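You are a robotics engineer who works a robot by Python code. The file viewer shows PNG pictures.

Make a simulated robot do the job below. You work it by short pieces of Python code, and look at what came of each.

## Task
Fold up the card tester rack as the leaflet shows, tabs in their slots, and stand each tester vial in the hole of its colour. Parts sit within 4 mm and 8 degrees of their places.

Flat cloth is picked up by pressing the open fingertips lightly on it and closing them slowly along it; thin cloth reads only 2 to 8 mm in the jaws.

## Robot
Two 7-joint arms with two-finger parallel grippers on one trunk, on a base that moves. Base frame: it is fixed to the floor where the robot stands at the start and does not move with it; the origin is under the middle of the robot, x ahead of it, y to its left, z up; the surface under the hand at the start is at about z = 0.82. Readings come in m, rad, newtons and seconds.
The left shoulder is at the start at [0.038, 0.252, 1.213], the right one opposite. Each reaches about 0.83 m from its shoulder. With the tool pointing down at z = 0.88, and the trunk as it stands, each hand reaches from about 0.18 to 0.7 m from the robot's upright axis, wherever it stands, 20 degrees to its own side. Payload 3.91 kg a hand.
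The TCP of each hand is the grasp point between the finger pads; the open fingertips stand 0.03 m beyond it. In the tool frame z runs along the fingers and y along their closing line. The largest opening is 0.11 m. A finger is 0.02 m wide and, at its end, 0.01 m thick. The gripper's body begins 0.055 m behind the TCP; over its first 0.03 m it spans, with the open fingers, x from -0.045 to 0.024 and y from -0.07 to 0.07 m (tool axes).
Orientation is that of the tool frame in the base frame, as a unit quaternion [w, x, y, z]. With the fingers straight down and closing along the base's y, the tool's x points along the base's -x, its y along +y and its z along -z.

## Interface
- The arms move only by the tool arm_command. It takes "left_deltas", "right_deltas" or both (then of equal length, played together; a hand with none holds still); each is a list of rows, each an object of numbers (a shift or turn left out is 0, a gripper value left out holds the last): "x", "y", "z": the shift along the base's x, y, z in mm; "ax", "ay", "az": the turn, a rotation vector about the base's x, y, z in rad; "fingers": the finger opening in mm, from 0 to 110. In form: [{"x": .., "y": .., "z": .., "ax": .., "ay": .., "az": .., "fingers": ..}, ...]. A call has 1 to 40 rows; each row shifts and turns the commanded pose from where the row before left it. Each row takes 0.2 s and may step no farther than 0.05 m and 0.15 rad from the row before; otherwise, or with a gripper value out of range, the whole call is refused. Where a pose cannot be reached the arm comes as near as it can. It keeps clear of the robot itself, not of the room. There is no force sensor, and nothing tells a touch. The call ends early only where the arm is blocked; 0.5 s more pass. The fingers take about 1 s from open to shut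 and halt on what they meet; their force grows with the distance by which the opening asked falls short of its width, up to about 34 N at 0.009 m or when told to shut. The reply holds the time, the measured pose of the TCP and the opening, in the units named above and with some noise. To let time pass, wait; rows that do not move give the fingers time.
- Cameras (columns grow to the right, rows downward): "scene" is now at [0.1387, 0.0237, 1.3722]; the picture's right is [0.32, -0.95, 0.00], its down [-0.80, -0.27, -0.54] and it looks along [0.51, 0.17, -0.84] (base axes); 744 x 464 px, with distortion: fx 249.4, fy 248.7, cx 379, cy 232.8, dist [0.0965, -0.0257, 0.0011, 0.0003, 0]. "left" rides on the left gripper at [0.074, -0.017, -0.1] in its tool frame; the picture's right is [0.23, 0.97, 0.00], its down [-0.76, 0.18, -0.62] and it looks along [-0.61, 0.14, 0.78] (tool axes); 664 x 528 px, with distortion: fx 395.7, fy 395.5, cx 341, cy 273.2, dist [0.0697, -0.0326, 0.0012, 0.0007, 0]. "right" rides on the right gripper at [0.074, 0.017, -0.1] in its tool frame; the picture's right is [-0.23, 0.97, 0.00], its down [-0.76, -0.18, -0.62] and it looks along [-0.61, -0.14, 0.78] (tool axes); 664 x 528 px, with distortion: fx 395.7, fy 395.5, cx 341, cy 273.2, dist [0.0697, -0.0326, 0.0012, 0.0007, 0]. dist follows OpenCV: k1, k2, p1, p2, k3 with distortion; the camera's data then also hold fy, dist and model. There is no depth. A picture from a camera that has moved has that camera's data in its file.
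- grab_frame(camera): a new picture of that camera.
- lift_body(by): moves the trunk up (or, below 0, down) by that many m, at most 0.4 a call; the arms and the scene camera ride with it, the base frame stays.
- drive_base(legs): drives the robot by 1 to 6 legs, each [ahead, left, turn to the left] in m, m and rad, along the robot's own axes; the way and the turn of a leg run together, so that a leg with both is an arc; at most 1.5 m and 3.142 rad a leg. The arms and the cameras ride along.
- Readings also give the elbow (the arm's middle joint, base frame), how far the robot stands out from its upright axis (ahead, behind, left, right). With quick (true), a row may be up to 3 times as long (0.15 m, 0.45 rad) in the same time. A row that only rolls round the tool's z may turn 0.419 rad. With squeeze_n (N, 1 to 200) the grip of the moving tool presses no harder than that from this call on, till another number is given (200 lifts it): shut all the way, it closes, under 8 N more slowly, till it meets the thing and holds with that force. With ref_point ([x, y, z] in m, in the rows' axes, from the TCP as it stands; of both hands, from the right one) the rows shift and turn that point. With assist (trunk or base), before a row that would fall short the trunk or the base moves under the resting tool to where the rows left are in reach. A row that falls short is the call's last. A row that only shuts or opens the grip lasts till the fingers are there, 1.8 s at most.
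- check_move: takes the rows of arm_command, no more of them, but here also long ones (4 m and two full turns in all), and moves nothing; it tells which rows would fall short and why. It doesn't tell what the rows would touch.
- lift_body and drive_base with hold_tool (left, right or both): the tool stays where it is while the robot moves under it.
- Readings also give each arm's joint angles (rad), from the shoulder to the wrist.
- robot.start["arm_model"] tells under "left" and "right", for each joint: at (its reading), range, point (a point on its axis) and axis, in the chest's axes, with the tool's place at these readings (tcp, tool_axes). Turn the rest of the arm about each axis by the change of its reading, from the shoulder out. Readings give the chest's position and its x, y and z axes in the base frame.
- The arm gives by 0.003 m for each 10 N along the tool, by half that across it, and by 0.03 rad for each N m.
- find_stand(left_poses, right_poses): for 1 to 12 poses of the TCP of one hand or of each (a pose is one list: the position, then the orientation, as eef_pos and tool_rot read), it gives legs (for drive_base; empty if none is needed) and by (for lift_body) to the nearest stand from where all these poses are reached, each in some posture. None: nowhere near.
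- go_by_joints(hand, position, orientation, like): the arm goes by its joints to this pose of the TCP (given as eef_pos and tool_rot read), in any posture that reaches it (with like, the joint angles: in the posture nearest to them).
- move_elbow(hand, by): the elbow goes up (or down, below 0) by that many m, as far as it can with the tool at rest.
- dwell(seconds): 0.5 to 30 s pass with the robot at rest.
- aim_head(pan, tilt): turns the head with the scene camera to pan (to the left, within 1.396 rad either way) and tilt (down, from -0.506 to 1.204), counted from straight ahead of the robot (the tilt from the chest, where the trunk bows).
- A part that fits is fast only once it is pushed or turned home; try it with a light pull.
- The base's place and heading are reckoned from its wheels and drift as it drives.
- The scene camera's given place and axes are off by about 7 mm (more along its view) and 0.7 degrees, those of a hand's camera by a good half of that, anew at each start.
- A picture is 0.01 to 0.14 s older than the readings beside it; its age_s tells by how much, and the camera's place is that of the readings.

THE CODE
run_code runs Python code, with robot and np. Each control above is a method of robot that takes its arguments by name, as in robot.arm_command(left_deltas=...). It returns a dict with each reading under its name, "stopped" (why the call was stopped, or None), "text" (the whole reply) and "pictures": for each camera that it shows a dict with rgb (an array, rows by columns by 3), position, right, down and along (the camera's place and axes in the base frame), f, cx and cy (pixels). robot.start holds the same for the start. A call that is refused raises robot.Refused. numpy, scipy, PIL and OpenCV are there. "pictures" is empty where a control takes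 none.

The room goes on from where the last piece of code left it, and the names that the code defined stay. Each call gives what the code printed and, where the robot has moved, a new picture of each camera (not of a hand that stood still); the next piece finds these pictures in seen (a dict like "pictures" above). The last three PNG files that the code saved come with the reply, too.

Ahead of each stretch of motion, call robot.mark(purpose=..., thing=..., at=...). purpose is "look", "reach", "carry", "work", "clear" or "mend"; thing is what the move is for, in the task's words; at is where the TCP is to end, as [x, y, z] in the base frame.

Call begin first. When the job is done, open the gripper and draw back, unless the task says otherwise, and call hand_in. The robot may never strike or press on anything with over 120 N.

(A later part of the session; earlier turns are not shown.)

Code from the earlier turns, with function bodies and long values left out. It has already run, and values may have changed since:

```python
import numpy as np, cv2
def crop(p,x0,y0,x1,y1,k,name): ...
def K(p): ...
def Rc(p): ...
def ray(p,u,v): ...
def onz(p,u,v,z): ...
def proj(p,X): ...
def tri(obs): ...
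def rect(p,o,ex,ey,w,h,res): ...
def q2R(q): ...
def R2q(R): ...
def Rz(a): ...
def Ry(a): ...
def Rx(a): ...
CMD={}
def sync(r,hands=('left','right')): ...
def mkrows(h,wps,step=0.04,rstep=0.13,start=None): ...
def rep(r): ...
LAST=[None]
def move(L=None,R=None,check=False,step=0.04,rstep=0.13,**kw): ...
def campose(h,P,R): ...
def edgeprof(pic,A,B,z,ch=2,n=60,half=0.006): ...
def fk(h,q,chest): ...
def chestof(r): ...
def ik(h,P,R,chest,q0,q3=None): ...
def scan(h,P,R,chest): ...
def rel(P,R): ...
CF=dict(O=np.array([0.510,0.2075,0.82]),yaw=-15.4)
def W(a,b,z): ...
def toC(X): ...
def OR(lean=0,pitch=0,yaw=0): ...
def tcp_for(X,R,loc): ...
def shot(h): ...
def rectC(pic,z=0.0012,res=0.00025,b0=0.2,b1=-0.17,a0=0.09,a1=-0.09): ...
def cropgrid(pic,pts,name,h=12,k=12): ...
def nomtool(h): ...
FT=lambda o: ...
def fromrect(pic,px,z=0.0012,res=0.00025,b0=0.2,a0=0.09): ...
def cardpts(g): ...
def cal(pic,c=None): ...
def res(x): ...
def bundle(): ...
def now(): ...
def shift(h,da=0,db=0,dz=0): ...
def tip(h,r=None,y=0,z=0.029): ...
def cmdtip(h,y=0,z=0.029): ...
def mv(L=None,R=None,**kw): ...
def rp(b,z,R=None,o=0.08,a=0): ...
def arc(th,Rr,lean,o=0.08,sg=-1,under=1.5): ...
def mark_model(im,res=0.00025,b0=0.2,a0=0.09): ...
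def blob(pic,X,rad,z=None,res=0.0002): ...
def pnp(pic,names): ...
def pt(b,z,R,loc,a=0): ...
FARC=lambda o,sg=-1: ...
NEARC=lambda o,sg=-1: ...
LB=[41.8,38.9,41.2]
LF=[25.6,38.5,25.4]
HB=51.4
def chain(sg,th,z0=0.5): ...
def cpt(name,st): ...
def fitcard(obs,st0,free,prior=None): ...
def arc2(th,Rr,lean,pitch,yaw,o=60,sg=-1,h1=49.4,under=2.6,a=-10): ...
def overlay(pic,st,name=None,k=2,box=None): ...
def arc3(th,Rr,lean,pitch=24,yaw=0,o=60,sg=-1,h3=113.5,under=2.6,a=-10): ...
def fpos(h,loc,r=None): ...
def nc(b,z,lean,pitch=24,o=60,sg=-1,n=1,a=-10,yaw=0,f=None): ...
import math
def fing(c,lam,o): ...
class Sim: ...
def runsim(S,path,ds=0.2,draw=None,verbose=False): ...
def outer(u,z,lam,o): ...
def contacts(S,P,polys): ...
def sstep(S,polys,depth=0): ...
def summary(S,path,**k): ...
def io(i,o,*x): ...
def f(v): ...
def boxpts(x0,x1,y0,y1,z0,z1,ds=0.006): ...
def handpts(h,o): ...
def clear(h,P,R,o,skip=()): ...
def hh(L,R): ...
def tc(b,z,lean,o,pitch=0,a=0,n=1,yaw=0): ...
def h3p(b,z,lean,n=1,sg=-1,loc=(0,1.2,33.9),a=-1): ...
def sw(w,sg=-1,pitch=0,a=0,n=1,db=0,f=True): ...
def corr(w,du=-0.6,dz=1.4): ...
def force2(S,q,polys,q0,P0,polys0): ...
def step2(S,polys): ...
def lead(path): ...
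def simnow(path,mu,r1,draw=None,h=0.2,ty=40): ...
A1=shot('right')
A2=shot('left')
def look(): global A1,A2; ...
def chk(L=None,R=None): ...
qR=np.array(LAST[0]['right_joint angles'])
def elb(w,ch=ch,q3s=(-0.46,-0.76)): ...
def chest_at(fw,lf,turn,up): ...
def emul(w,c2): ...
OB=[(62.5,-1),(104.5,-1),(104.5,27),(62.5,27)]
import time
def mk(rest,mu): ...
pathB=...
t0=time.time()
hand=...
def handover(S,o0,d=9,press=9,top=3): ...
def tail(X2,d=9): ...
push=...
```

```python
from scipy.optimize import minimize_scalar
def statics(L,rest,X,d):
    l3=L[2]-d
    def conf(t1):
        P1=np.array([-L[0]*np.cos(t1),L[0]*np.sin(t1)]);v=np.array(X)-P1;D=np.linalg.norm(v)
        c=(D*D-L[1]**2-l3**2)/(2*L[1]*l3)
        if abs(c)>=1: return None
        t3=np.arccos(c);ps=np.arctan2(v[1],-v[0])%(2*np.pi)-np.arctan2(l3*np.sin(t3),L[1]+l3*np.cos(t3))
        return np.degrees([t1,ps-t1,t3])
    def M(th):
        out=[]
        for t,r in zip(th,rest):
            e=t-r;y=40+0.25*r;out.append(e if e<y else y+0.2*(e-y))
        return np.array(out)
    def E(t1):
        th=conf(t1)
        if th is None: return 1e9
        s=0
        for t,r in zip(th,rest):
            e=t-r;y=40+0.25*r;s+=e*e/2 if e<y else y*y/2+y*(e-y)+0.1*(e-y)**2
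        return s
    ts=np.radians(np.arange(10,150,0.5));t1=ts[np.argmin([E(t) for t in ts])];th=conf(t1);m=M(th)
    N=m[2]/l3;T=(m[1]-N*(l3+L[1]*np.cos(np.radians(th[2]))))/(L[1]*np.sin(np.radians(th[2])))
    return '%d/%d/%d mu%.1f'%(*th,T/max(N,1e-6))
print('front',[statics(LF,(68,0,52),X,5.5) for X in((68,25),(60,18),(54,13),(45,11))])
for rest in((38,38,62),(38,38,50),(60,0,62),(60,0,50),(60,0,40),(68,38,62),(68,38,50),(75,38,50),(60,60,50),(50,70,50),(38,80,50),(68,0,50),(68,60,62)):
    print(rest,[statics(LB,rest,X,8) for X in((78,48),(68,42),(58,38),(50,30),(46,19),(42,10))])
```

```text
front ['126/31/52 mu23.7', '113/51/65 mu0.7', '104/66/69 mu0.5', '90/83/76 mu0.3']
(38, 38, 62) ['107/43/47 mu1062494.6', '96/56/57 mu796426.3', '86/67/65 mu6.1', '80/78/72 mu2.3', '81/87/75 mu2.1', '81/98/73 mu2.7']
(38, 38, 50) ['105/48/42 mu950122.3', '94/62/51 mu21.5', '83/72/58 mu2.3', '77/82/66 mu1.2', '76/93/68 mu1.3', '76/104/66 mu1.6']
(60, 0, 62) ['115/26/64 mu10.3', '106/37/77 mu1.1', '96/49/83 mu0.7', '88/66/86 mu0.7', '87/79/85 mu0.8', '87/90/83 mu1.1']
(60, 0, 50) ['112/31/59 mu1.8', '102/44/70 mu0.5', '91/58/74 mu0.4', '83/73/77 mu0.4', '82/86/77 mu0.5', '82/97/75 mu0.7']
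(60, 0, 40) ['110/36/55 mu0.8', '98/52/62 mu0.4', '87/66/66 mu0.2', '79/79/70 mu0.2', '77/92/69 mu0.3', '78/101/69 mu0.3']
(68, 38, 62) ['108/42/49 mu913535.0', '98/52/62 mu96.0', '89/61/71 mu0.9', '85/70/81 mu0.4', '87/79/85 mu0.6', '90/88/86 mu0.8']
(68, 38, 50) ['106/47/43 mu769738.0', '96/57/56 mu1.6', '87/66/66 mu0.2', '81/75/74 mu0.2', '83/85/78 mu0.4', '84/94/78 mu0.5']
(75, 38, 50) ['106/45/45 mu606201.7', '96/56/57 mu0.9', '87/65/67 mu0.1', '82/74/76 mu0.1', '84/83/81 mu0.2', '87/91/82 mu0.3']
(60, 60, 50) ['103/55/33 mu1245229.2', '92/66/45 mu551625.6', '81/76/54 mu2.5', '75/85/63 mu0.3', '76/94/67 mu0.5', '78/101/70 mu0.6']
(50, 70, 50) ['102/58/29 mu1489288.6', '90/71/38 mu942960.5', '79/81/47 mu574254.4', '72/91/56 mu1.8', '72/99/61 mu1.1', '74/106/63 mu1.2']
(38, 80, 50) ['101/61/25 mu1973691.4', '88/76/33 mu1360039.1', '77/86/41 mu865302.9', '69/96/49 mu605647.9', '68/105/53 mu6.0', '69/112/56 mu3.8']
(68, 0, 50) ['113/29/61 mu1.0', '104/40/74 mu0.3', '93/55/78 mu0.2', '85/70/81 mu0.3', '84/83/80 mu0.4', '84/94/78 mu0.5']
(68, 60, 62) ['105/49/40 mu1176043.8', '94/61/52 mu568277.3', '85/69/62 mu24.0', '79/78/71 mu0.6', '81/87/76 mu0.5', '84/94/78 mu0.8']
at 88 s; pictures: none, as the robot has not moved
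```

```python
def pushpath(rest,z0=3,lam0=15,end=(30,49,12),o=80):
    P,_=chain(-1,rest) ;S=mk(rest,1);H=np.array(S.pts(S.q));R3=np.hypot(*H[2]);a0=math.degrees(math.atan2(H[2][1],-H[2][0]))
    dep=(H[2][1]-z0)/math.cos(math.radians(lam0));rows=[]
    def at(ang,R,lam,gap=0):
        l=math.radians(lam);X=np.array([-R*math.cos(math.radians(ang)),R*math.sin(math.radians(ang))])
        E=X-dep*np.array([-math.sin(l),math.cos(l)])-(1+gap)*np.array([math.cos(l),math.sin(l)]);return outer(round(E[0],1),round(E[1],1),lam,o)
    rows=[at(a0,R3,lam0,6),at(a0+1,R3-0.5,lam0),at(a0+14,78.5,lam0),at(50,78,12),at(68,78,8),at(86,78,8)]
    return rows+[outer(14,52,10,o),outer(*end,o)]
def handover2(S,o0,d=8,X3=(62,39)):
    P=np.array(S.pts(S.q));t=(P[3]-P[2])/LB[2];nrm=np.array([-t[1],t[0]]);X=P[3]-t*d+nrm;o0=np.array(o0,float);X3=np.array(X3,float)
    rows=[io(X+[0,6],o0),io(X,o0),io(X+(X3-X)*0.33+[1.5,-1],o0+[-1,0.5]),io(X+(X3-X)*0.66+[1.5,-1],o0+[-7,1]),io(X3,o0+[-20,0]),io(X3+[-3,-2],(-12,o0[1]-4))]
    return [tuple(round(float(v),1) for v in w) for w in rows]
tl=[(55,34,-3,80),(50,28,0,80),(46,19,0,78),(43,11,0,72),(42,10,0,58),(40.4,10,0,42.2),(40.4,6.5,0,42.2)]
for rest in((22,0,50),(28,0,52),(16,0,45),(22,0,58)):
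    for mu in(0.7,1.3,2.5):
        push=pushpath(rest);S=mk(rest,mu);s1=summary(S,push,draw='sim0.png' if (rest,mu)==((22,0,50),1.3) else None);rows=handover2(S,(30,49))
        s2=summary(S,[push[-1]]+rows+tl,draw='sim.png' if (rest,mu)==((22,0,50),1.3) else None)
        print(rest,mu,s1,'|',rows[1],'\n      ',s2)
```

```text
(22, 0, 50) 0.7 23/1/51 34/6/50 45/11/50 60/17/50 87/7/50 103/11/50 119/14/50 tip 87,64 | (79.5, 65.0, 17.9, 52.1) 
       119/14/50 118/14/50 115/22/62 107/38/68 98/54/73 94/60/73 79/87/48 76/94/54 76/101/58 77/109/58 73/115/51 89/93/85 89/93/86 tip 40,-0
(22, 0, 50) 1.3 22/2/51 25/23/50 43/16/50 60/16/50 87/7/50 104/10/50 119/13/50 tip 87,65 | (79.4, 65.7, 18.7, 52.1) 
       119/13/50 119/13/50 116/18/66 106/38/69 98/54/73 94/60/74 80/85/51 79/87/63 79/95/67 81/102/68 77/108/61 89/93/84 89/93/85 tip 41,-1
(22, 0, 50) 2.5 21/3/51 23/26/50 35/30/50 54/28/50 79/45/50 102/17/50 117/19/50 tip 88,60 | (80.3, 61.6, 14.0, 51.9) 
       117/20/50 117/19/50 116/19/69 105/40/69 96/55/73 93/60/74 88/67/75 84/77/77 83/88/77 84/97/75 83/99/75 89/92/86 89/93/86 tip 40,-0
(28, 0, 52) 0.7 29/1/52 40/6/52 46/10/52 61/15/52 89/0/52 104/11/52 119/14/52 tip 87,62 | (79.5, 63.9, 16.7, 51.7) 
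       119/14/52 118/14/52 115/22/64 107/37/70 99/52/75 95/58/76 80/84/52 78/85/67 79/92/71 81/99/73 81/100/73 89/91/87 89/92/86 tip 40,-0
(28, 0, 52) 1.3 28/1/52 38/11/52 45/13/52 61/14/52 89/0/52 104/10/52 119/13/52 tip 87,63 | (79.3, 64.6, 17.5, 51.7) 
       119/13/52 119/13/52 116/18/67 106/37/70 98/52/75 95/58/76 80/83/53 81/84/68 81/92/72 84/98/73 81/103/69 89/93/85 89/93/85 tip 40,-0
(28, 0, 52) 2.5 28/1/52 29/26/52 35/30/52 54/28/52 82/1/52 99/8/52 115/10/52 tip 82,71 | (78.9, 72.0, 25.2, 54.0) 
       115/10/52 115/10/52 114/9/77 103/34/80 91/58/77 87/64/78 83/70/79 78/80/81 77/92/80 78/101/79 77/102/79 82/98/88 82/99/86 tip 35,-0
(16, 0, 45) 0.7 19/3/48 28/6/45 44/14/45 59/19/45 84/13/45 103/14/45 119/14/45 tip 87,67 | (79.4, 67.9, 20.9, 52.9) 
       118/14/45 118/14/45 115/23/57 106/40/65 97/58/68 92/66/66 79/90/42 67/125/-7 72/109/47 74/115/48 70/121/40 89/93/85 89/93/85 tip 40,-0
(16, 0, 45) 1.3 14/7/55 19/24/45 38/25/45 58/21/45 84/12/45 101/20/45 119/13/45 tip 87,68 | (79.2, 68.6, 21.7, 53.0) 
       119/13/45 119/13/45 116/19/61 106/40/65 96/58/69 93/64/69 79/89/45 74/98/47 75/104/54 76/111/54 71/117/47 89/94/82 89/94/82 tip 42,-2
(16, 0, 45) 2.5 15/5/55 20/21/45 38/24/45 56/25/45 78/30/45 90/56/45 113/33/45 tip 89,53 | (81.2, 55.1, 6.8, 51.6) 
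       113/33/45 113/33/45 111/34/59 102/50/61 94/59/68 91/65/69 85/74/67 81/81/72 80/92/71 81/101/70 80/102/70 89/92/86 89/93/85 tip 40,-1
(22, 0, 58) 0.7 23/1/58 34/6/58 45/11/58 60/17/58 87/7/58 103/11/58 119/14/58 tip 87,58 | (79.2, 60.4, 13.1, 50.5) 
       119/14/58 119/14/58 116/20/69 106/35/75 100/47/81 96/53/82 92/60/83 87/71/84 86/83/83 84/88/85 84/90/85 89/84/94 89/89/90 tip 40,2
(22, 0, 58) 1.3 22/1/58 23/27/58 43/16/58 60/16/58 87/7/58 104/10/58 119/13/58 tip 87,59 | (79.0, 61.1, 13.9, 50.5) 
       119/14/58 119/13/58 117/16/73 105/39/70 100/48/80 97/54/81 91/64/79 88/72/83 86/84/82 87/93/80 87/95/80 89/92/86 89/92/86 tip 40,-0
(22, 0, 58) 2.5 22/1/58 23/27/58 35/31/58 54/28/58 79/46/58 102/18/58 117/20/58 tip 87,53 | (79.7, 56.4, 8.5, 50.3) 
       117/20/58 117/20/58 115/21/72 105/41/71 85/69/60 56/85/58 37/88/58 21/105/58 8/119/58 1/142/58 5/154/47 5/154/47 -1/157/45 tip 32,-1
at 88 s; pictures: sim0.png, sim.png
```

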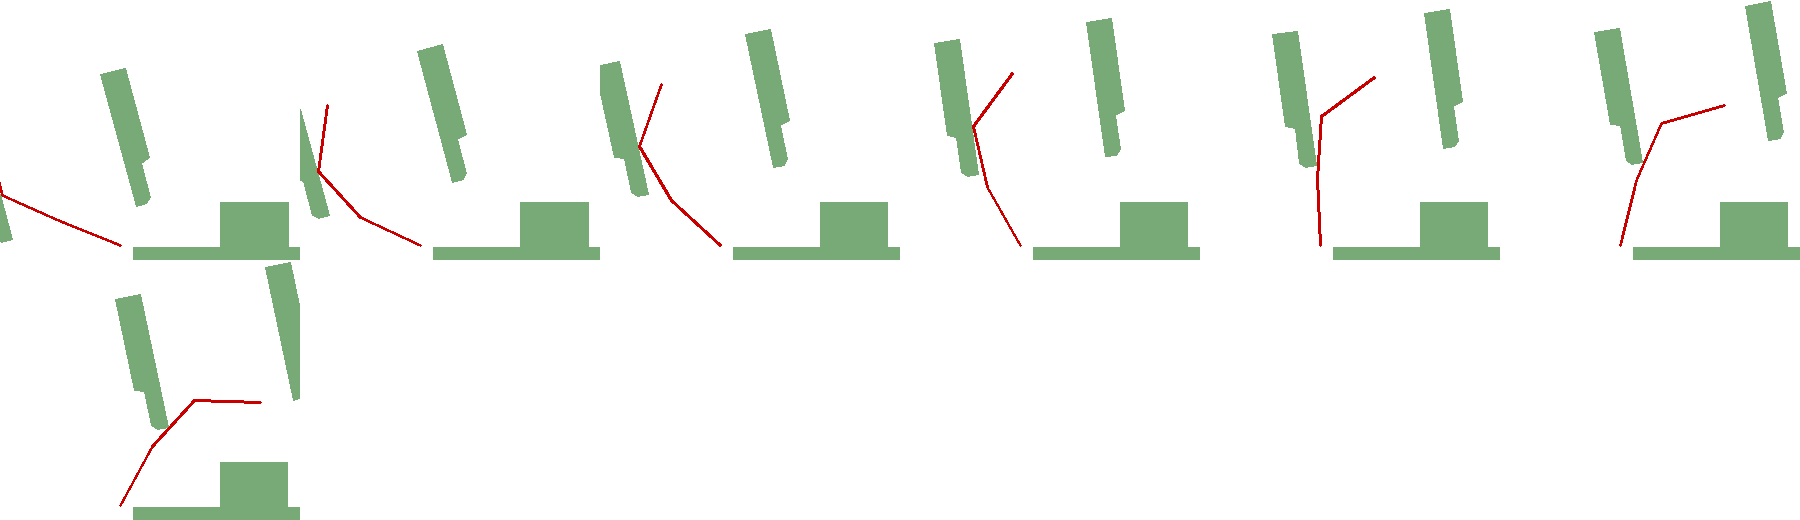

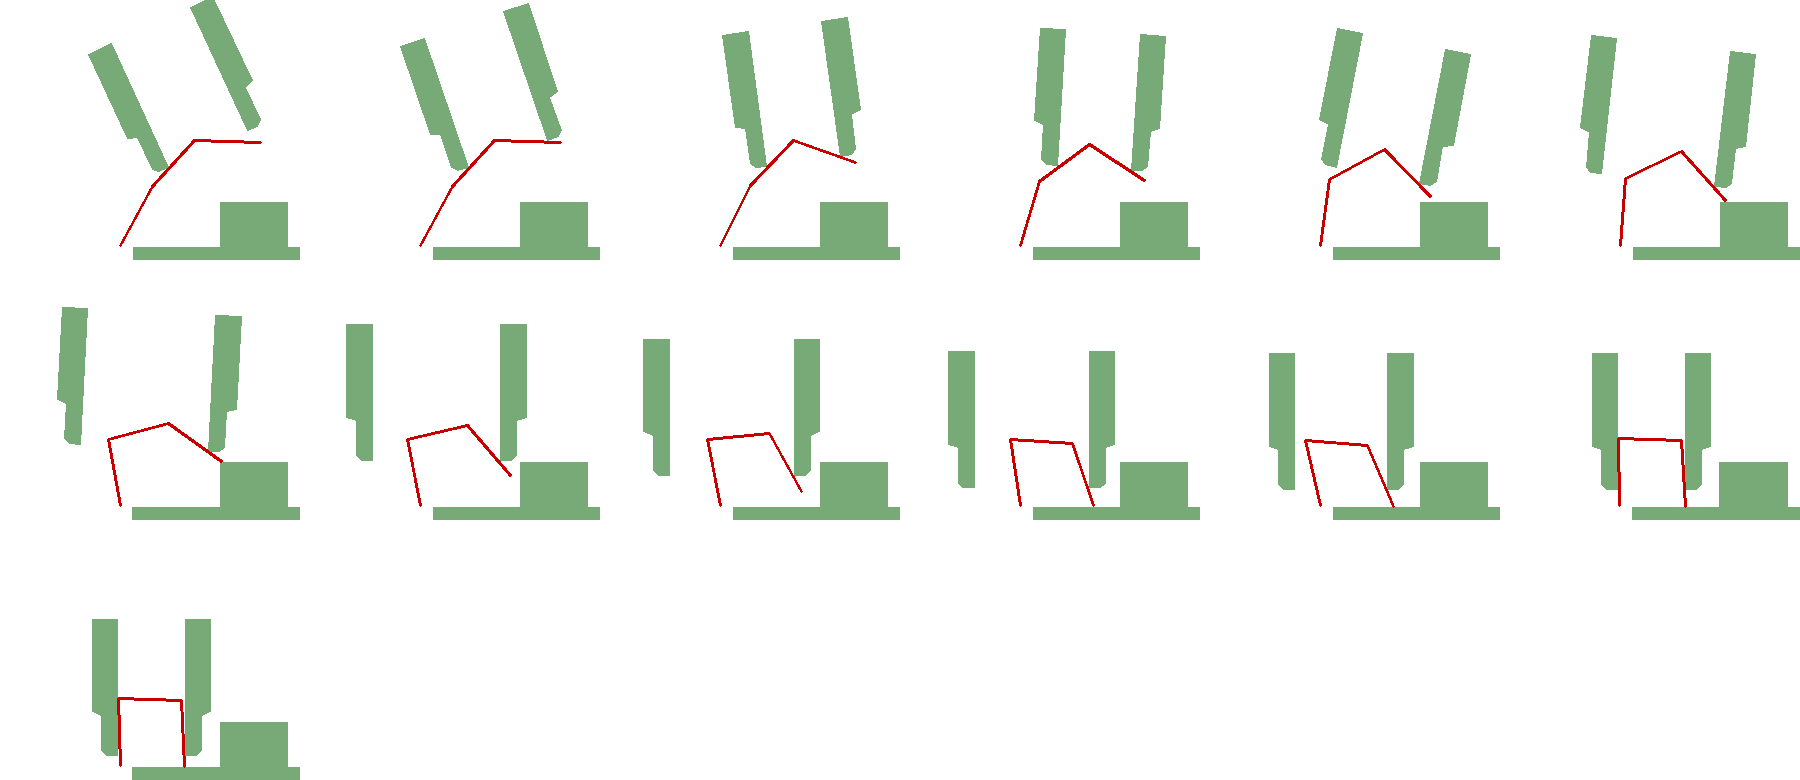

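```python
AL=23
def swb(w,n=1,f=True,pitch=0): return sw(w,sg=1,a=AL,n=n,f=f,pitch=pitch)
def h3b(u,z,lean,d=7,n=1,pitch=0):
    R=OR(lean,pitch);l=np.radians(lean);return (pt(HB-u+d*np.sin(l),z+0.5+d*np.cos(l),R,[0,0,29],AL),R,2,n)
push=pushpath((22,0,50));S=mk((22,0,50),1.3);summary(S,push);rows=handover2(S,(30,49),X3=(61,42))
Lw=[h3b(-80.7,0,-18),h3b(-60,52,-22),h3b(-12,78,-25)]+[swb(w) for w in push[-3:]+rows+tl]
def pin(a,b,lean,pitch,o,yaw=0,dz=0,n=1):
    R=OR(lean,pitch,yaw);return (pt(b,27+dz,R,[10 if pitch>0 else 0,o/2,29],a),R,o,n)
c2=chest_at(0,0,0,0.10)
for args in[(-30,-41,-45,20,26),(-30,-41,-50,20,24),(-30,-41,-50,30,24),(-30,-41,-45,30,26),(-30,-41,-55,25,20),(-30,-41,-50,10,24,25),(-30,-41,-45,15,26,20)]:
    w=pin(*args);d=[hh(l,w) for l in Lw]
    fi=toC(w[1].apply(handpts('right',w[2]*1e-3)['fingers'])+w[0])*1e3
    q,e,pts=ik('right',w[0],w[1],c2,qR)
    print(args,clear('right',w[0],w[1],w[2]),d,'fingers lowest z %.1f'%fi[:,2].min(),'e %.3f'%e,q.round(2),chk(R=[emul(w,c2)])[:60])
```

```text
(-30, -41, -45, 20, 26) body-blue 12 [81, 70, 27, 30, 23, 17, 39, 36, 19, 7, 7, 22, 31, 36, 37, 39, 40, 34, 35] fingers lowest z 0.9 e 0.028 [ 1.78 -0.02 -2.25  1.73 -2.84  0.88 -0.03] 6 rows: right hand would fall short: row 6 (row 6: joint 5 a
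(-30, -41, -50, 20, 24) body-stand 10 [82, 79, 36, 33, 31, 23, 40, 37, 27, 14, 13, 31, 35, 37, 38, 40, 40, 42, 41] fingers lowest z 0.4 e 0.111 [ 1.78 -0.02 -2.24  1.72 -2.84  0.88 -0.01] 7 rows: right hand would fall short: row 7 (row 7: joint 5 a
(-30, -41, -50, 30, 24) body-table 8 [83, 84, 43, 34, 35, 32, 42, 37, 32, 27, 27, 35, 37, 39, 40, 42, 43, 44, 43] fingers lowest z 0.4 e 0.032 [ 1.95 -0.35 -2.55  1.72 -2.84  1.07  0.5 ] 7 rows: right hand would fall short: row 7 (row 7: the arm w
(-30, -41, -45, 30, 26) body-table 16 [82, 76, 36, 33, 32, 29, 42, 37, 30, 24, 24, 33, 36, 38, 39, 41, 42, 43, 41] fingers lowest z 0.9 e 0.000 [ 1.83 -0.18 -2.36  1.72 -2.84  1.1   0.17] 6 rows: every row is in reach
(-30, -41, -55, 25, 20) body-table 3 [83, 89, 47, 34, 35, 32, 42, 38, 32, 26, 26, 35, 37, 39, 40, 42, 43, 44, 44] fingers lowest z 1.9 e 0.143 [ 1.97 -0.34 -2.55  1.72 -2.84  1.01  0.54] 7 rows: right hand would fall short: row 6, 7 (row 6: joint 
(-30, -41, -50, 10, 24, 25) body-blue 0 [73, 56, 15, 21, 8, 0, 30, 27, 12, 1, 1, 7, 16, 26, 29, 29, 24, 18, 19] fingers lowest z 0.3 e 0.000 [ 1.36  0.29 -1.66  1.52 -1.94  0.44 -1.84] 7 rows: every row is in reach
(-30, -41, -45, 15, 26, 20) body-blue 0 [75, 57, 14, 19, 11, 3, 33, 27, 9, 1, 1, 8, 17, 27, 30, 32, 26, 21, 23] fingers lowest z 0.9 e 0.000 [ 1.31  0.29 -1.61  1.63 -2.43  0.64 -1.39] 6 rows: every row is in reach
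at 88 s; pictures: scene
```

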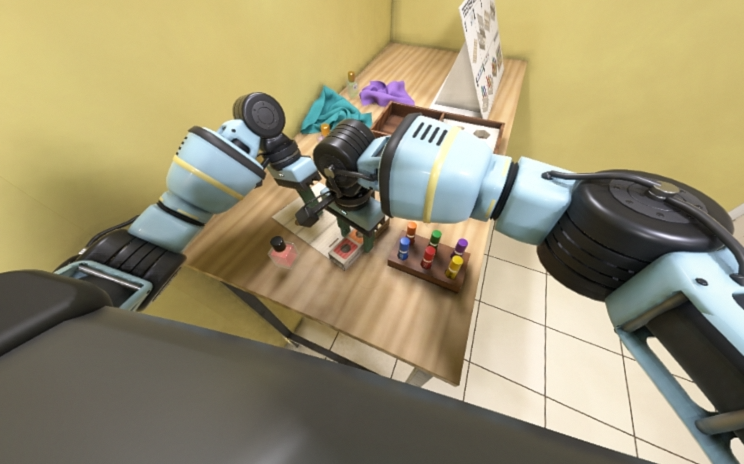

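```python
for args in[(-30,-41,-40,30,26),(-30,-41,-40,35,26),(-30,-41,-35,35,28),(-30,-41,-42,30,26,5),(-30,-41,-45,30,26,10),(-30,-41,-45,35,26,10),(-30,-41,-40,25,26)]:
    w=pin(*args);d=[hh(l,w) for l in Lw]
    fi=toC(w[1].apply(handpts('right',w[2]*1e-3)['fingers'])+w[0])*1e3
    q,e,pts=ik('right',w[0],w[1],c2,qR)
    print(args,clear('right',w[0],w[1],w[2]),min(d),'fingers lowest z %.1f'%fi[:,2].min(),'e %.3f'%e,q.round(2),chk(R=[emul(w,c2)])[:60])
G0=sw((40.4,10.5,0,42),a=-13)
def tiltT(tau,h,db=0):
    piv=W(0,-0.053,-0.0015);Rr=Rz(CF['yaw'])*Rx(tau)*Rz(-CF['yaw']);t=Rz(CF['yaw']).apply([0,db*1e-3,h*1e-3])
    return lambda P,R:(piv+Rr.apply(P-piv)+t,Rr*R)
def rt(tau,h,db=0,n=1,f=None): return tiltT(tau,h,db)(G0[0],G0[1])+(f,n)
for a in((0,12),(10,20),(20,28),(30,36),(35,42)):
    w=rt(*a);q,e,pts=ik('right',w[0],w[1],c2,qR);print(a,clear('right',w[0],w[1],42),'e %.3f'%e,q.round(2),chk(R=[emul(w,c2)])[:60])
```

```text
(-30, -41, -40, 30, 26) fingers-stand 22 20 fingers lowest z 3.2 e 0.000 [ 1.6  -0.01 -2.06  1.7  -2.84  1.19 -0.29] 6 rows: every row is in reach
(-30, -41, -40, 35, 26) body-table 22 28 fingers lowest z 3.2 e 0.000 [ 1.62 -0.08 -2.12  1.68 -2.84  1.29 -0.21] 6 rows: every row is in reach
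(-30, -41, -35, 35, 28) fingers-stand 23 21 fingers lowest z 4.5 e 0.000 [ 1.56 -0.06 -2.01  1.66 -2.8   1.34 -0.39] 6 rows: every row is in reach
(-30, -41, -42, 30, 26, 5) fingers-stand 19 19 fingers lowest z 2.3 e 0.000 [ 1.82 -0.12 -2.32  1.73 -2.84  1.02  0.01] 6 rows: every row is in reach
(-30, -41, -45, 30, 26, 10) body-blue 12 18 fingers lowest z 0.9 e 0.072 [ 2.01 -0.32 -2.55  1.73 -2.84  0.89  0.35] 6 rows: right hand would fall short: row 6 (row 6: joint 5 a
(-30, -41, -45, 35, 26, 10) body-table 13 26 fingers lowest z 1.0 e 0.040 [ 1.98 -0.34 -2.55  1.72 -2.84  1.01  0.36] 7 rows: right hand would fall short: row 7 (row 7: joint 5 a
(-30, -41, -40, 25, 26) fingers-stand 20 13 fingers lowest z 3.2 e 0.000 [ 1.52  0.08 -1.94  1.71 -2.84  1.12 -0.45] 6 rows: every row is in reach
(0, 12) body-orange 40 e 0.000 [ 1.53 -0.26 -1.62  0.9  -1.85  1.41 -1.53] 5 rows: every row is in reach
(10, 20) body-blue 34 e 0.000 [ 1.62 -0.11 -1.73  1.18 -1.78  1.19 -1.38] 5 rows: every row is in reach
(20, 28) body-blue 29 e 0.000 [ 1.64  0.02 -1.75  1.39 -1.86  1.01 -1.27] 5 rows: every row is in reach
(30, 36) body-blue 22 e 0.000 [ 1.54  0.15 -1.65  1.55 -2.06  0.94 -1.22] 5 rows: every row is in reach
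(35, 42) body-blue 21 e 0.000 [ 1.5   0.2  -1.62  1.61 -2.14  0.89 -1.2 ] 5 rows: every row is in reach
at 88 s; pictures: scene
```

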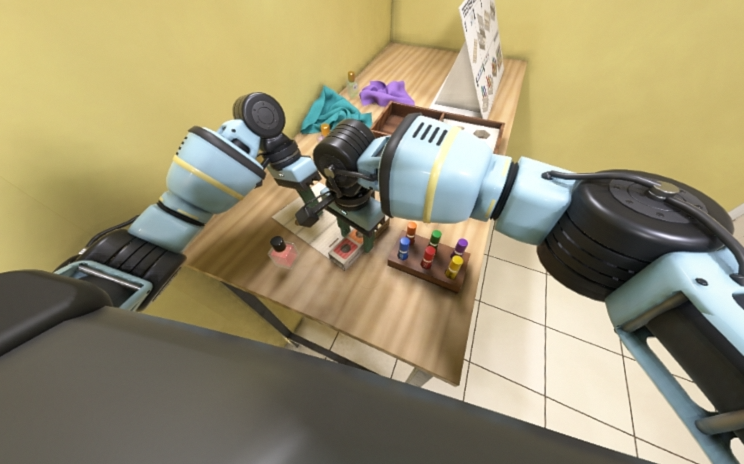

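```python
robot.mark(purpose='reach',thing='back wing of the card rack',at=[0.5145,0.23,0.95])
r=robot.lift_body(by=0.10,hold_tool='right');LAST[0]=r;print(r['text'][:600]);rep(r)
o=r['right_opening']*1e3;print(o,fpos('right',[0,o/2,29])+[0,HB,0], fpos('right',[0,-o/2,29])+[0,HB,0],tip('left'))
```

```text
time_s: 89.8
left_eef_pos: [0.511, 0.23, 0.931]
left_tool_rot: [-0.032, 0.135, 0.969, -0.206]
left_opening: 0.0
left_joint angles: [1.154, 0.546, -0.539, 1.342, 1.241, -1.899, 0.056]
left_elbow: [0.2401, 0.3395, 1.0289]
right_eef_pos: [0.4704, 0.1004, 0.8611]
right_tool_rot: [-0.002, 0.135, 0.991, -0.001]
right_opening: 0.0523
right_joint angles: [1.632, -0.295, -1.73, 0.88, -1.714, 1.353, -1.518]
right_elbow: [0.3803, -0.1817, 1.1226]
right hand out of reach, approached as far as the arm can: row 1
trunk travel left (down, up): [-0.463, 0.052]
robot x, y, heading: [0.0259, -0.1009, 0.144]
sta
t 89.8 stopped None
left [0.511, 0.23, 0.931] err mm [-1.4 -0.6 82.4] deg [ 0.   0.4 -0.3] open 0.0 q [1.154, 0.546, -0.539, 1.342, 1.241, -1.899, 0.056] elbow [0.2401, 0.3395, 1.0289]
right [0.4704, 0.1004, 0.8611] err mm [-0.3 -0.2 -0.4] deg [-0.4  0.3  0.2] open 0.0523 q [1.632, -0.295, -1.73, 0.88, -1.714, 1.353, -1.518] elbow [0.3803, -0.1817, 1.1226]
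chest [0.0473, -0.1039, 1.2134] [0.9386, 0.1344, -0.3179] base [0.0259, -0.1009, 0.144]
52.3 [-13.4232  45.5482  10.4307] [-13.2701  -6.7515  10.5626] [-9.405  92.0019 82.9154]
at 90 s; pictures: scene, left
```

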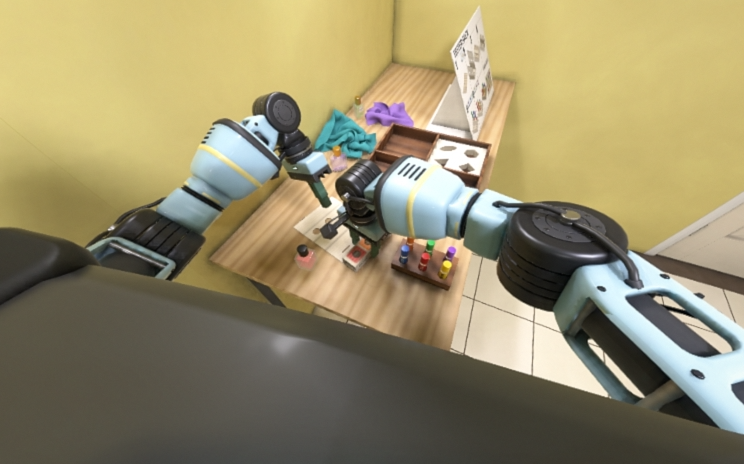

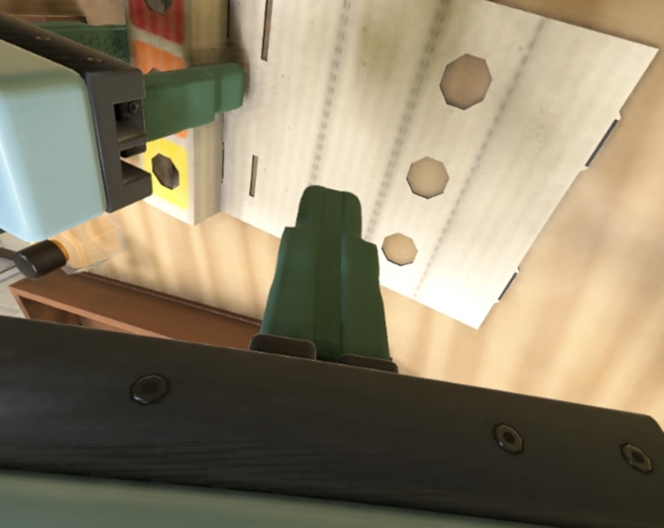

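```python
sync(r);ch=chestof(r);qL=np.array(r['left_joint angles']);qR=np.array(r['right_joint angles'])
G0=(CMD['right'][0].copy(),CMD['right'][1])
wp=[(None,None,38,2),rt(3,8),rt(8,18)]
robot.mark(purpose='work',thing='front tube of the card rack (light pull on the tabs, tip the card up)',at=[float(v) for v in wp[-1][0]])
r=mv(R=wp)
look();crop(A2,130,0,380,260,4,'l.png')
```

```text
t 92.4 stopped None
left [0.5118, 0.2303, 0.9324] err mm [0.8 0.3 1.4] deg [-0.  -0.2  0. ] open 0.0 q [1.155, 0.546, -0.539, 1.344, 1.241, -1.901, 0.058] elbow [0.2373, 0.3396, 1.0295]
right [0.4696, 0.093, 0.8825] err mm [ 0.8 -1.7  0.9] deg [-0.3 -0.2  0. ] open 0.0408 q [1.669, -0.152, -1.703, 1.141, -1.761, 1.26, -1.4] elbow [0.402, -0.2245, 1.1301]
chest [0.0474, -0.1039, 1.2134] [0.9386, 0.1344, -0.3178] base [0.0259, -0.1008, 0.144]
at 92 s; pictures: scene, right, l.png
```

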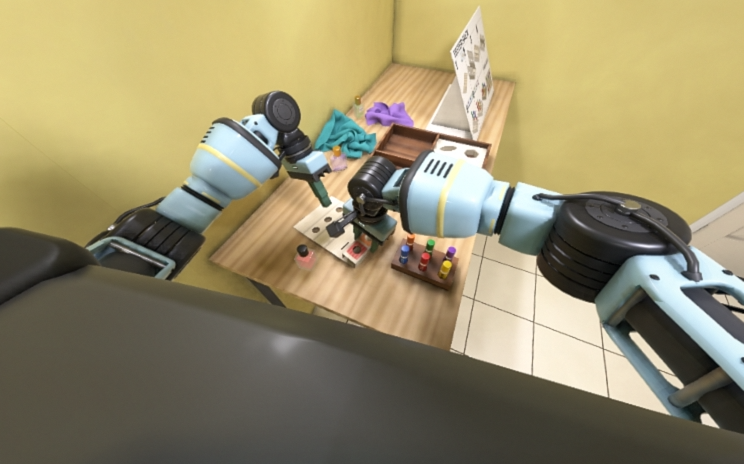

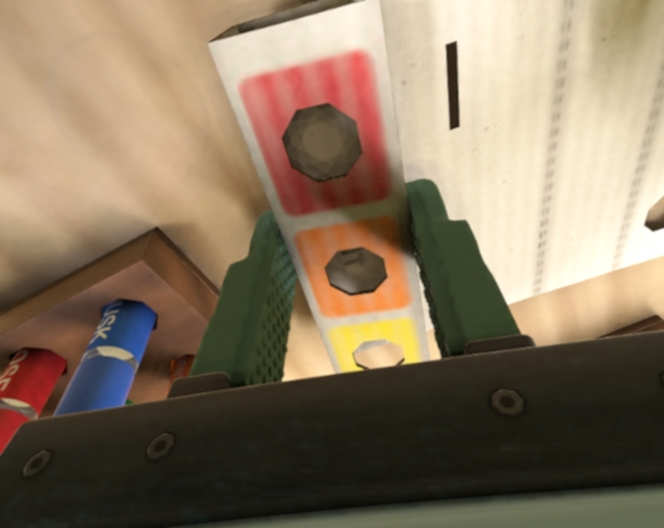

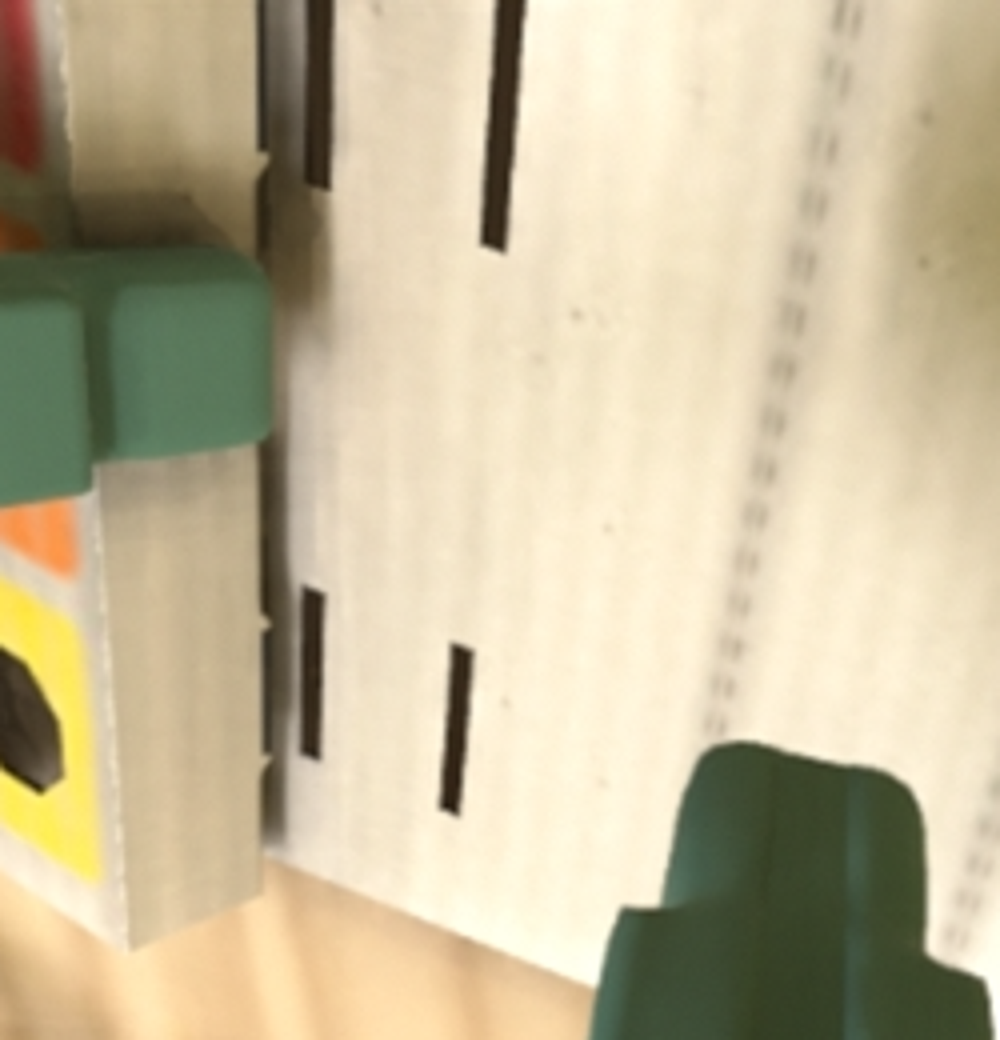

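```python
Aair=(A1,A2)
wp=[rt(4,8,-14),rt(0,0,-20,n=2)]
print(chk(R=wp+[rt(-4.5,-3,-20)]),[clear('right',w[0],w[1],42) for w in wp])
robot.mark(purpose='mend',thing='front tabs of the card rack (set down, press home)',at=[float(v) for v in wp[-1][0]])
r=mv(R=wp)
look();crop(A2,100,0,350,260,4,'l.png');Adown=(A1,A2)
```

```text
4 rows: every row is in reach ['body-blue 27', 'fingers-stand 23']
t 93.4 stopped None
left [0.5118, 0.2303, 0.9325] err mm [0.8 0.3 1.5] deg [-0.  -0.2  0. ] open 0.0 q [1.155, 0.546, -0.539, 1.344, 1.241, -1.901, 0.058] elbow [0.2373, 0.3396, 1.0295]
right [0.4643, 0.0812, 0.8614] err mm [-0.7  0.1  0.3] deg [-0.2 -0.6  0. ] open 0.0408 q [1.649, -0.209, -1.742, 1.038, -1.726, 1.351, -1.443] elbow [0.3926, -0.2083, 1.1232]
chest [0.0473, -0.1039, 1.2134] [0.9386, 0.1344, -0.3177] base [0.0259, -0.1008, 0.144]
at 93 s; pictures: scene, right, l.png
```

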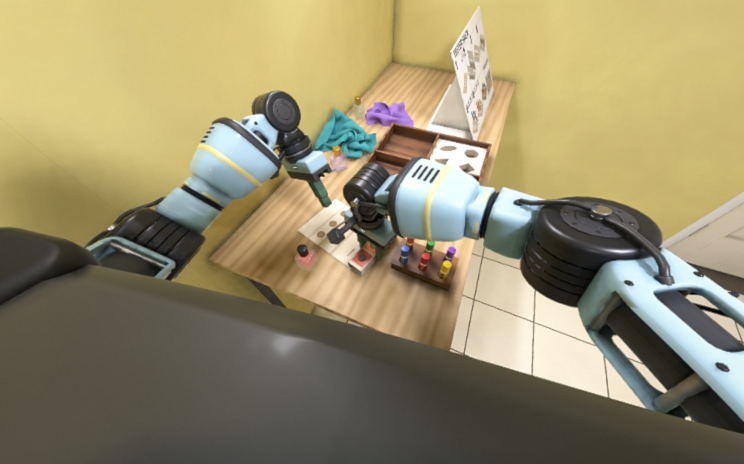

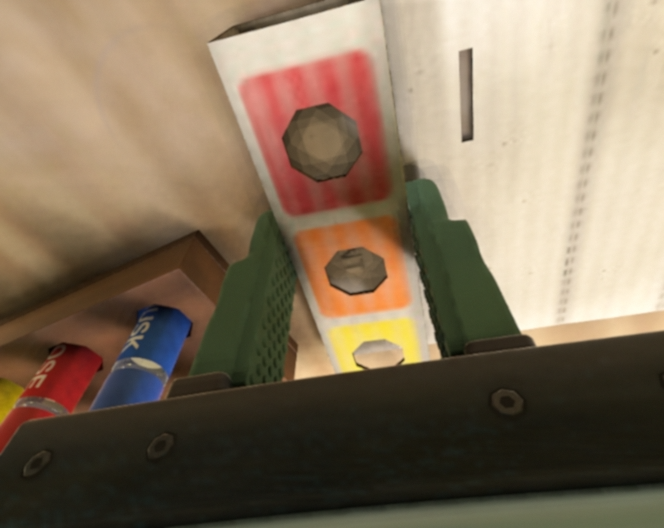

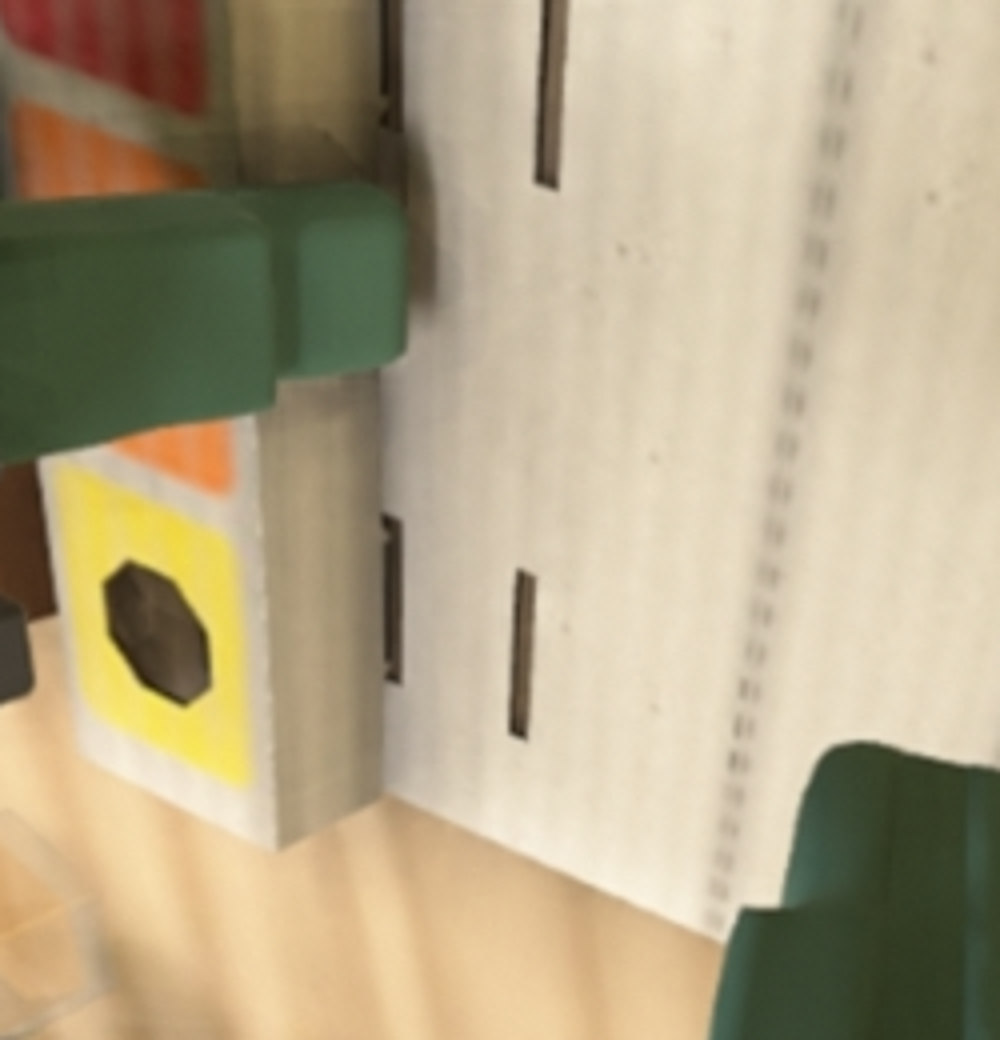

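```python
crop(A2,170,115,250,215,10,'l.png');crop(A2,170,0,250,60,10,'l2.png');print(toC(cal(A2)['position'])*1e3)
```

```text
[-77.6427 131.6473 201.9171]
at 93 s; pictures: l.png, l2.png
```

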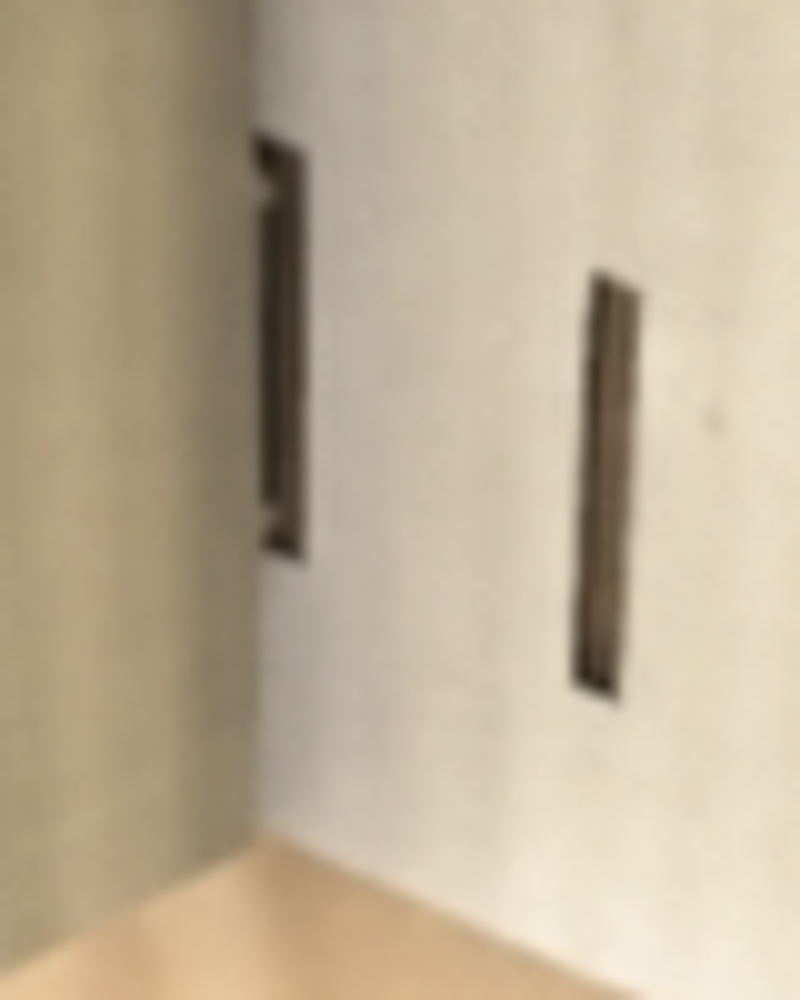

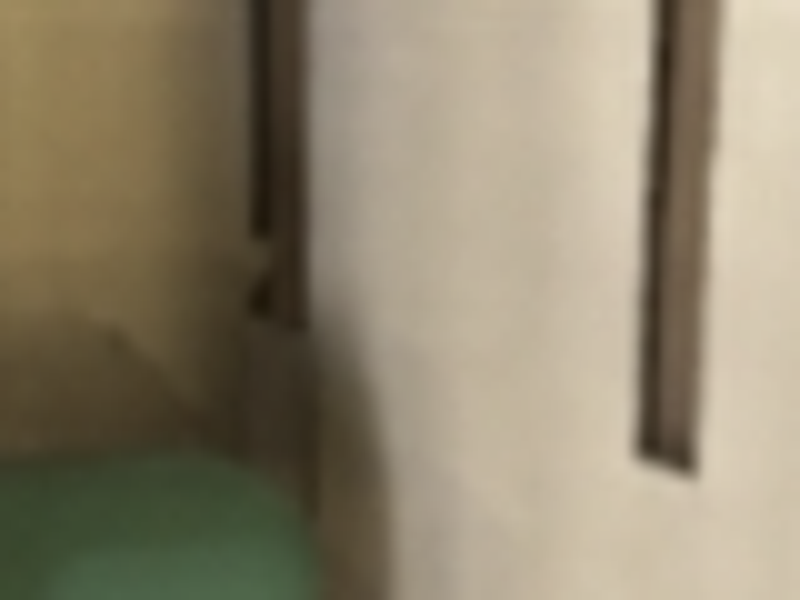

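```python
wp=[rt(-5,-3.5,-20,n=3)]
print(chk(R=wp))
robot.mark(purpose='work',thing='front tabs of the card rack (press home)',at=[float(v) for v in wp[-1][0]])
r=mv(R=wp)
look();crop(A2,170,115,250,215,10,'l.png');crop(A2,170,0,250,60,10,'l2.png')
```

```text
3 rows: every row is in reach
t 94.4 stopped None
left [0.5114, 0.23, 0.9326] err mm [0.4 0.  1.6] deg [-0.  -0.2  0. ] open 0.0 q [1.155, 0.546, -0.539, 1.344, 1.241, -1.899, 0.058] elbow [0.2373, 0.3396, 1.0295]
right [0.4666, 0.0829, 0.858] err mm [ 0.7 -1.6  2.4] deg [ 0.7 -0.7  0.1] open 0.0411 q [1.639, -0.284, -1.752, 0.901, -1.696, 1.41, -1.508] elbow [0.3808, -0.1873, 1.121]
chest [0.0468, -0.1042, 1.2135] [0.9388, 0.1344, -0.317] base [0.0259, -0.1009, 0.144]
at 94 s; pictures: scene, right, l.png, l2.png
```

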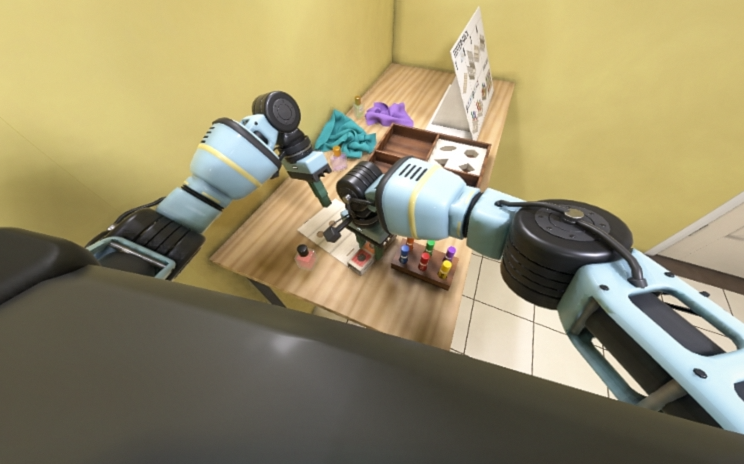

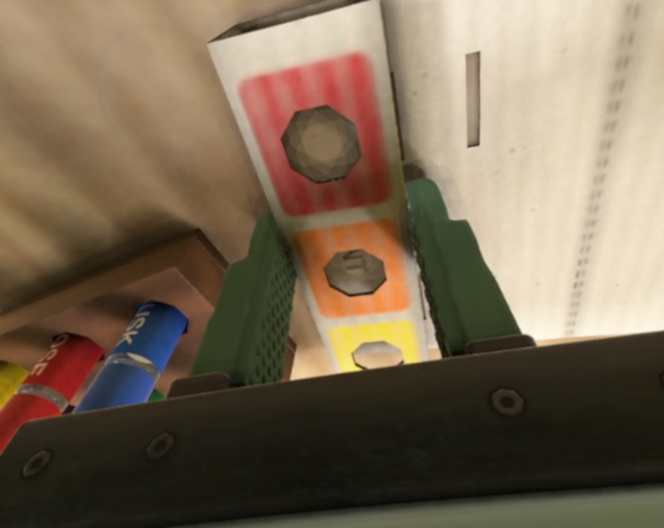

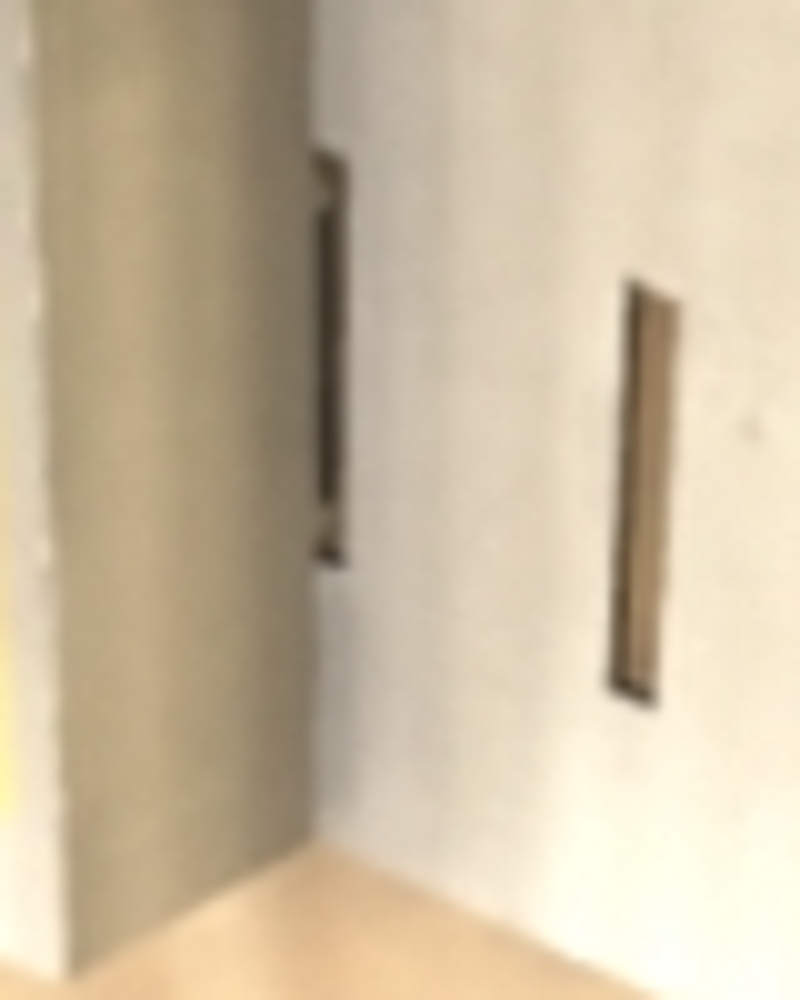

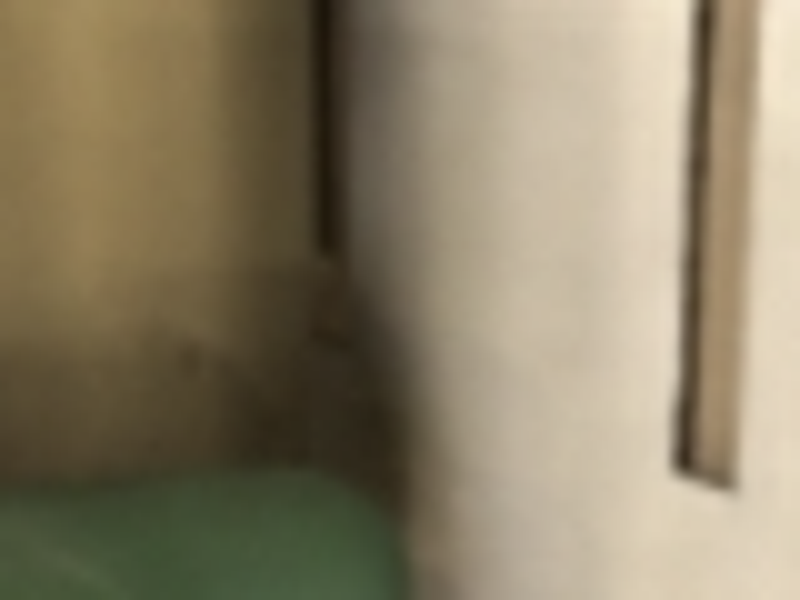

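```python
Apress=(A1,A2)
wp=[rt(0,4,-18),rt(5,14,-14)]
robot.mark(purpose='work',thing='front tube of the card rack (light pull on the tabs)',at=[float(v) for v in wp[-1][0]])
r=mv(R=wp)
look();crop(A2,130,0,380,260,4,'l.png')
```

```text
t 95.2 stopped None
left [0.5119, 0.2303, 0.9326] err mm [0.9 0.3 1.6] deg [-0.  -0.2  0. ] open 0.0 q [1.155, 0.546, -0.539, 1.346, 1.241, -1.901, 0.058] elbow [0.2373, 0.3396, 1.0295]
right [0.4649, 0.0824, 0.8769] err mm [-0.7 -1.   0.1] deg [-0.1 -0.3  0.1] open 0.041 q [1.67, -0.145, -1.721, 1.157, -1.749, 1.292, -1.395] elbow [0.4005, -0.2291, 1.1308]
chest [0.0474, -0.1039, 1.2134] [0.9386, 0.1344, -0.3178] base [0.0259, -0.1009, 0.146]
at 95 s; pictures: scene, right, l.png
```

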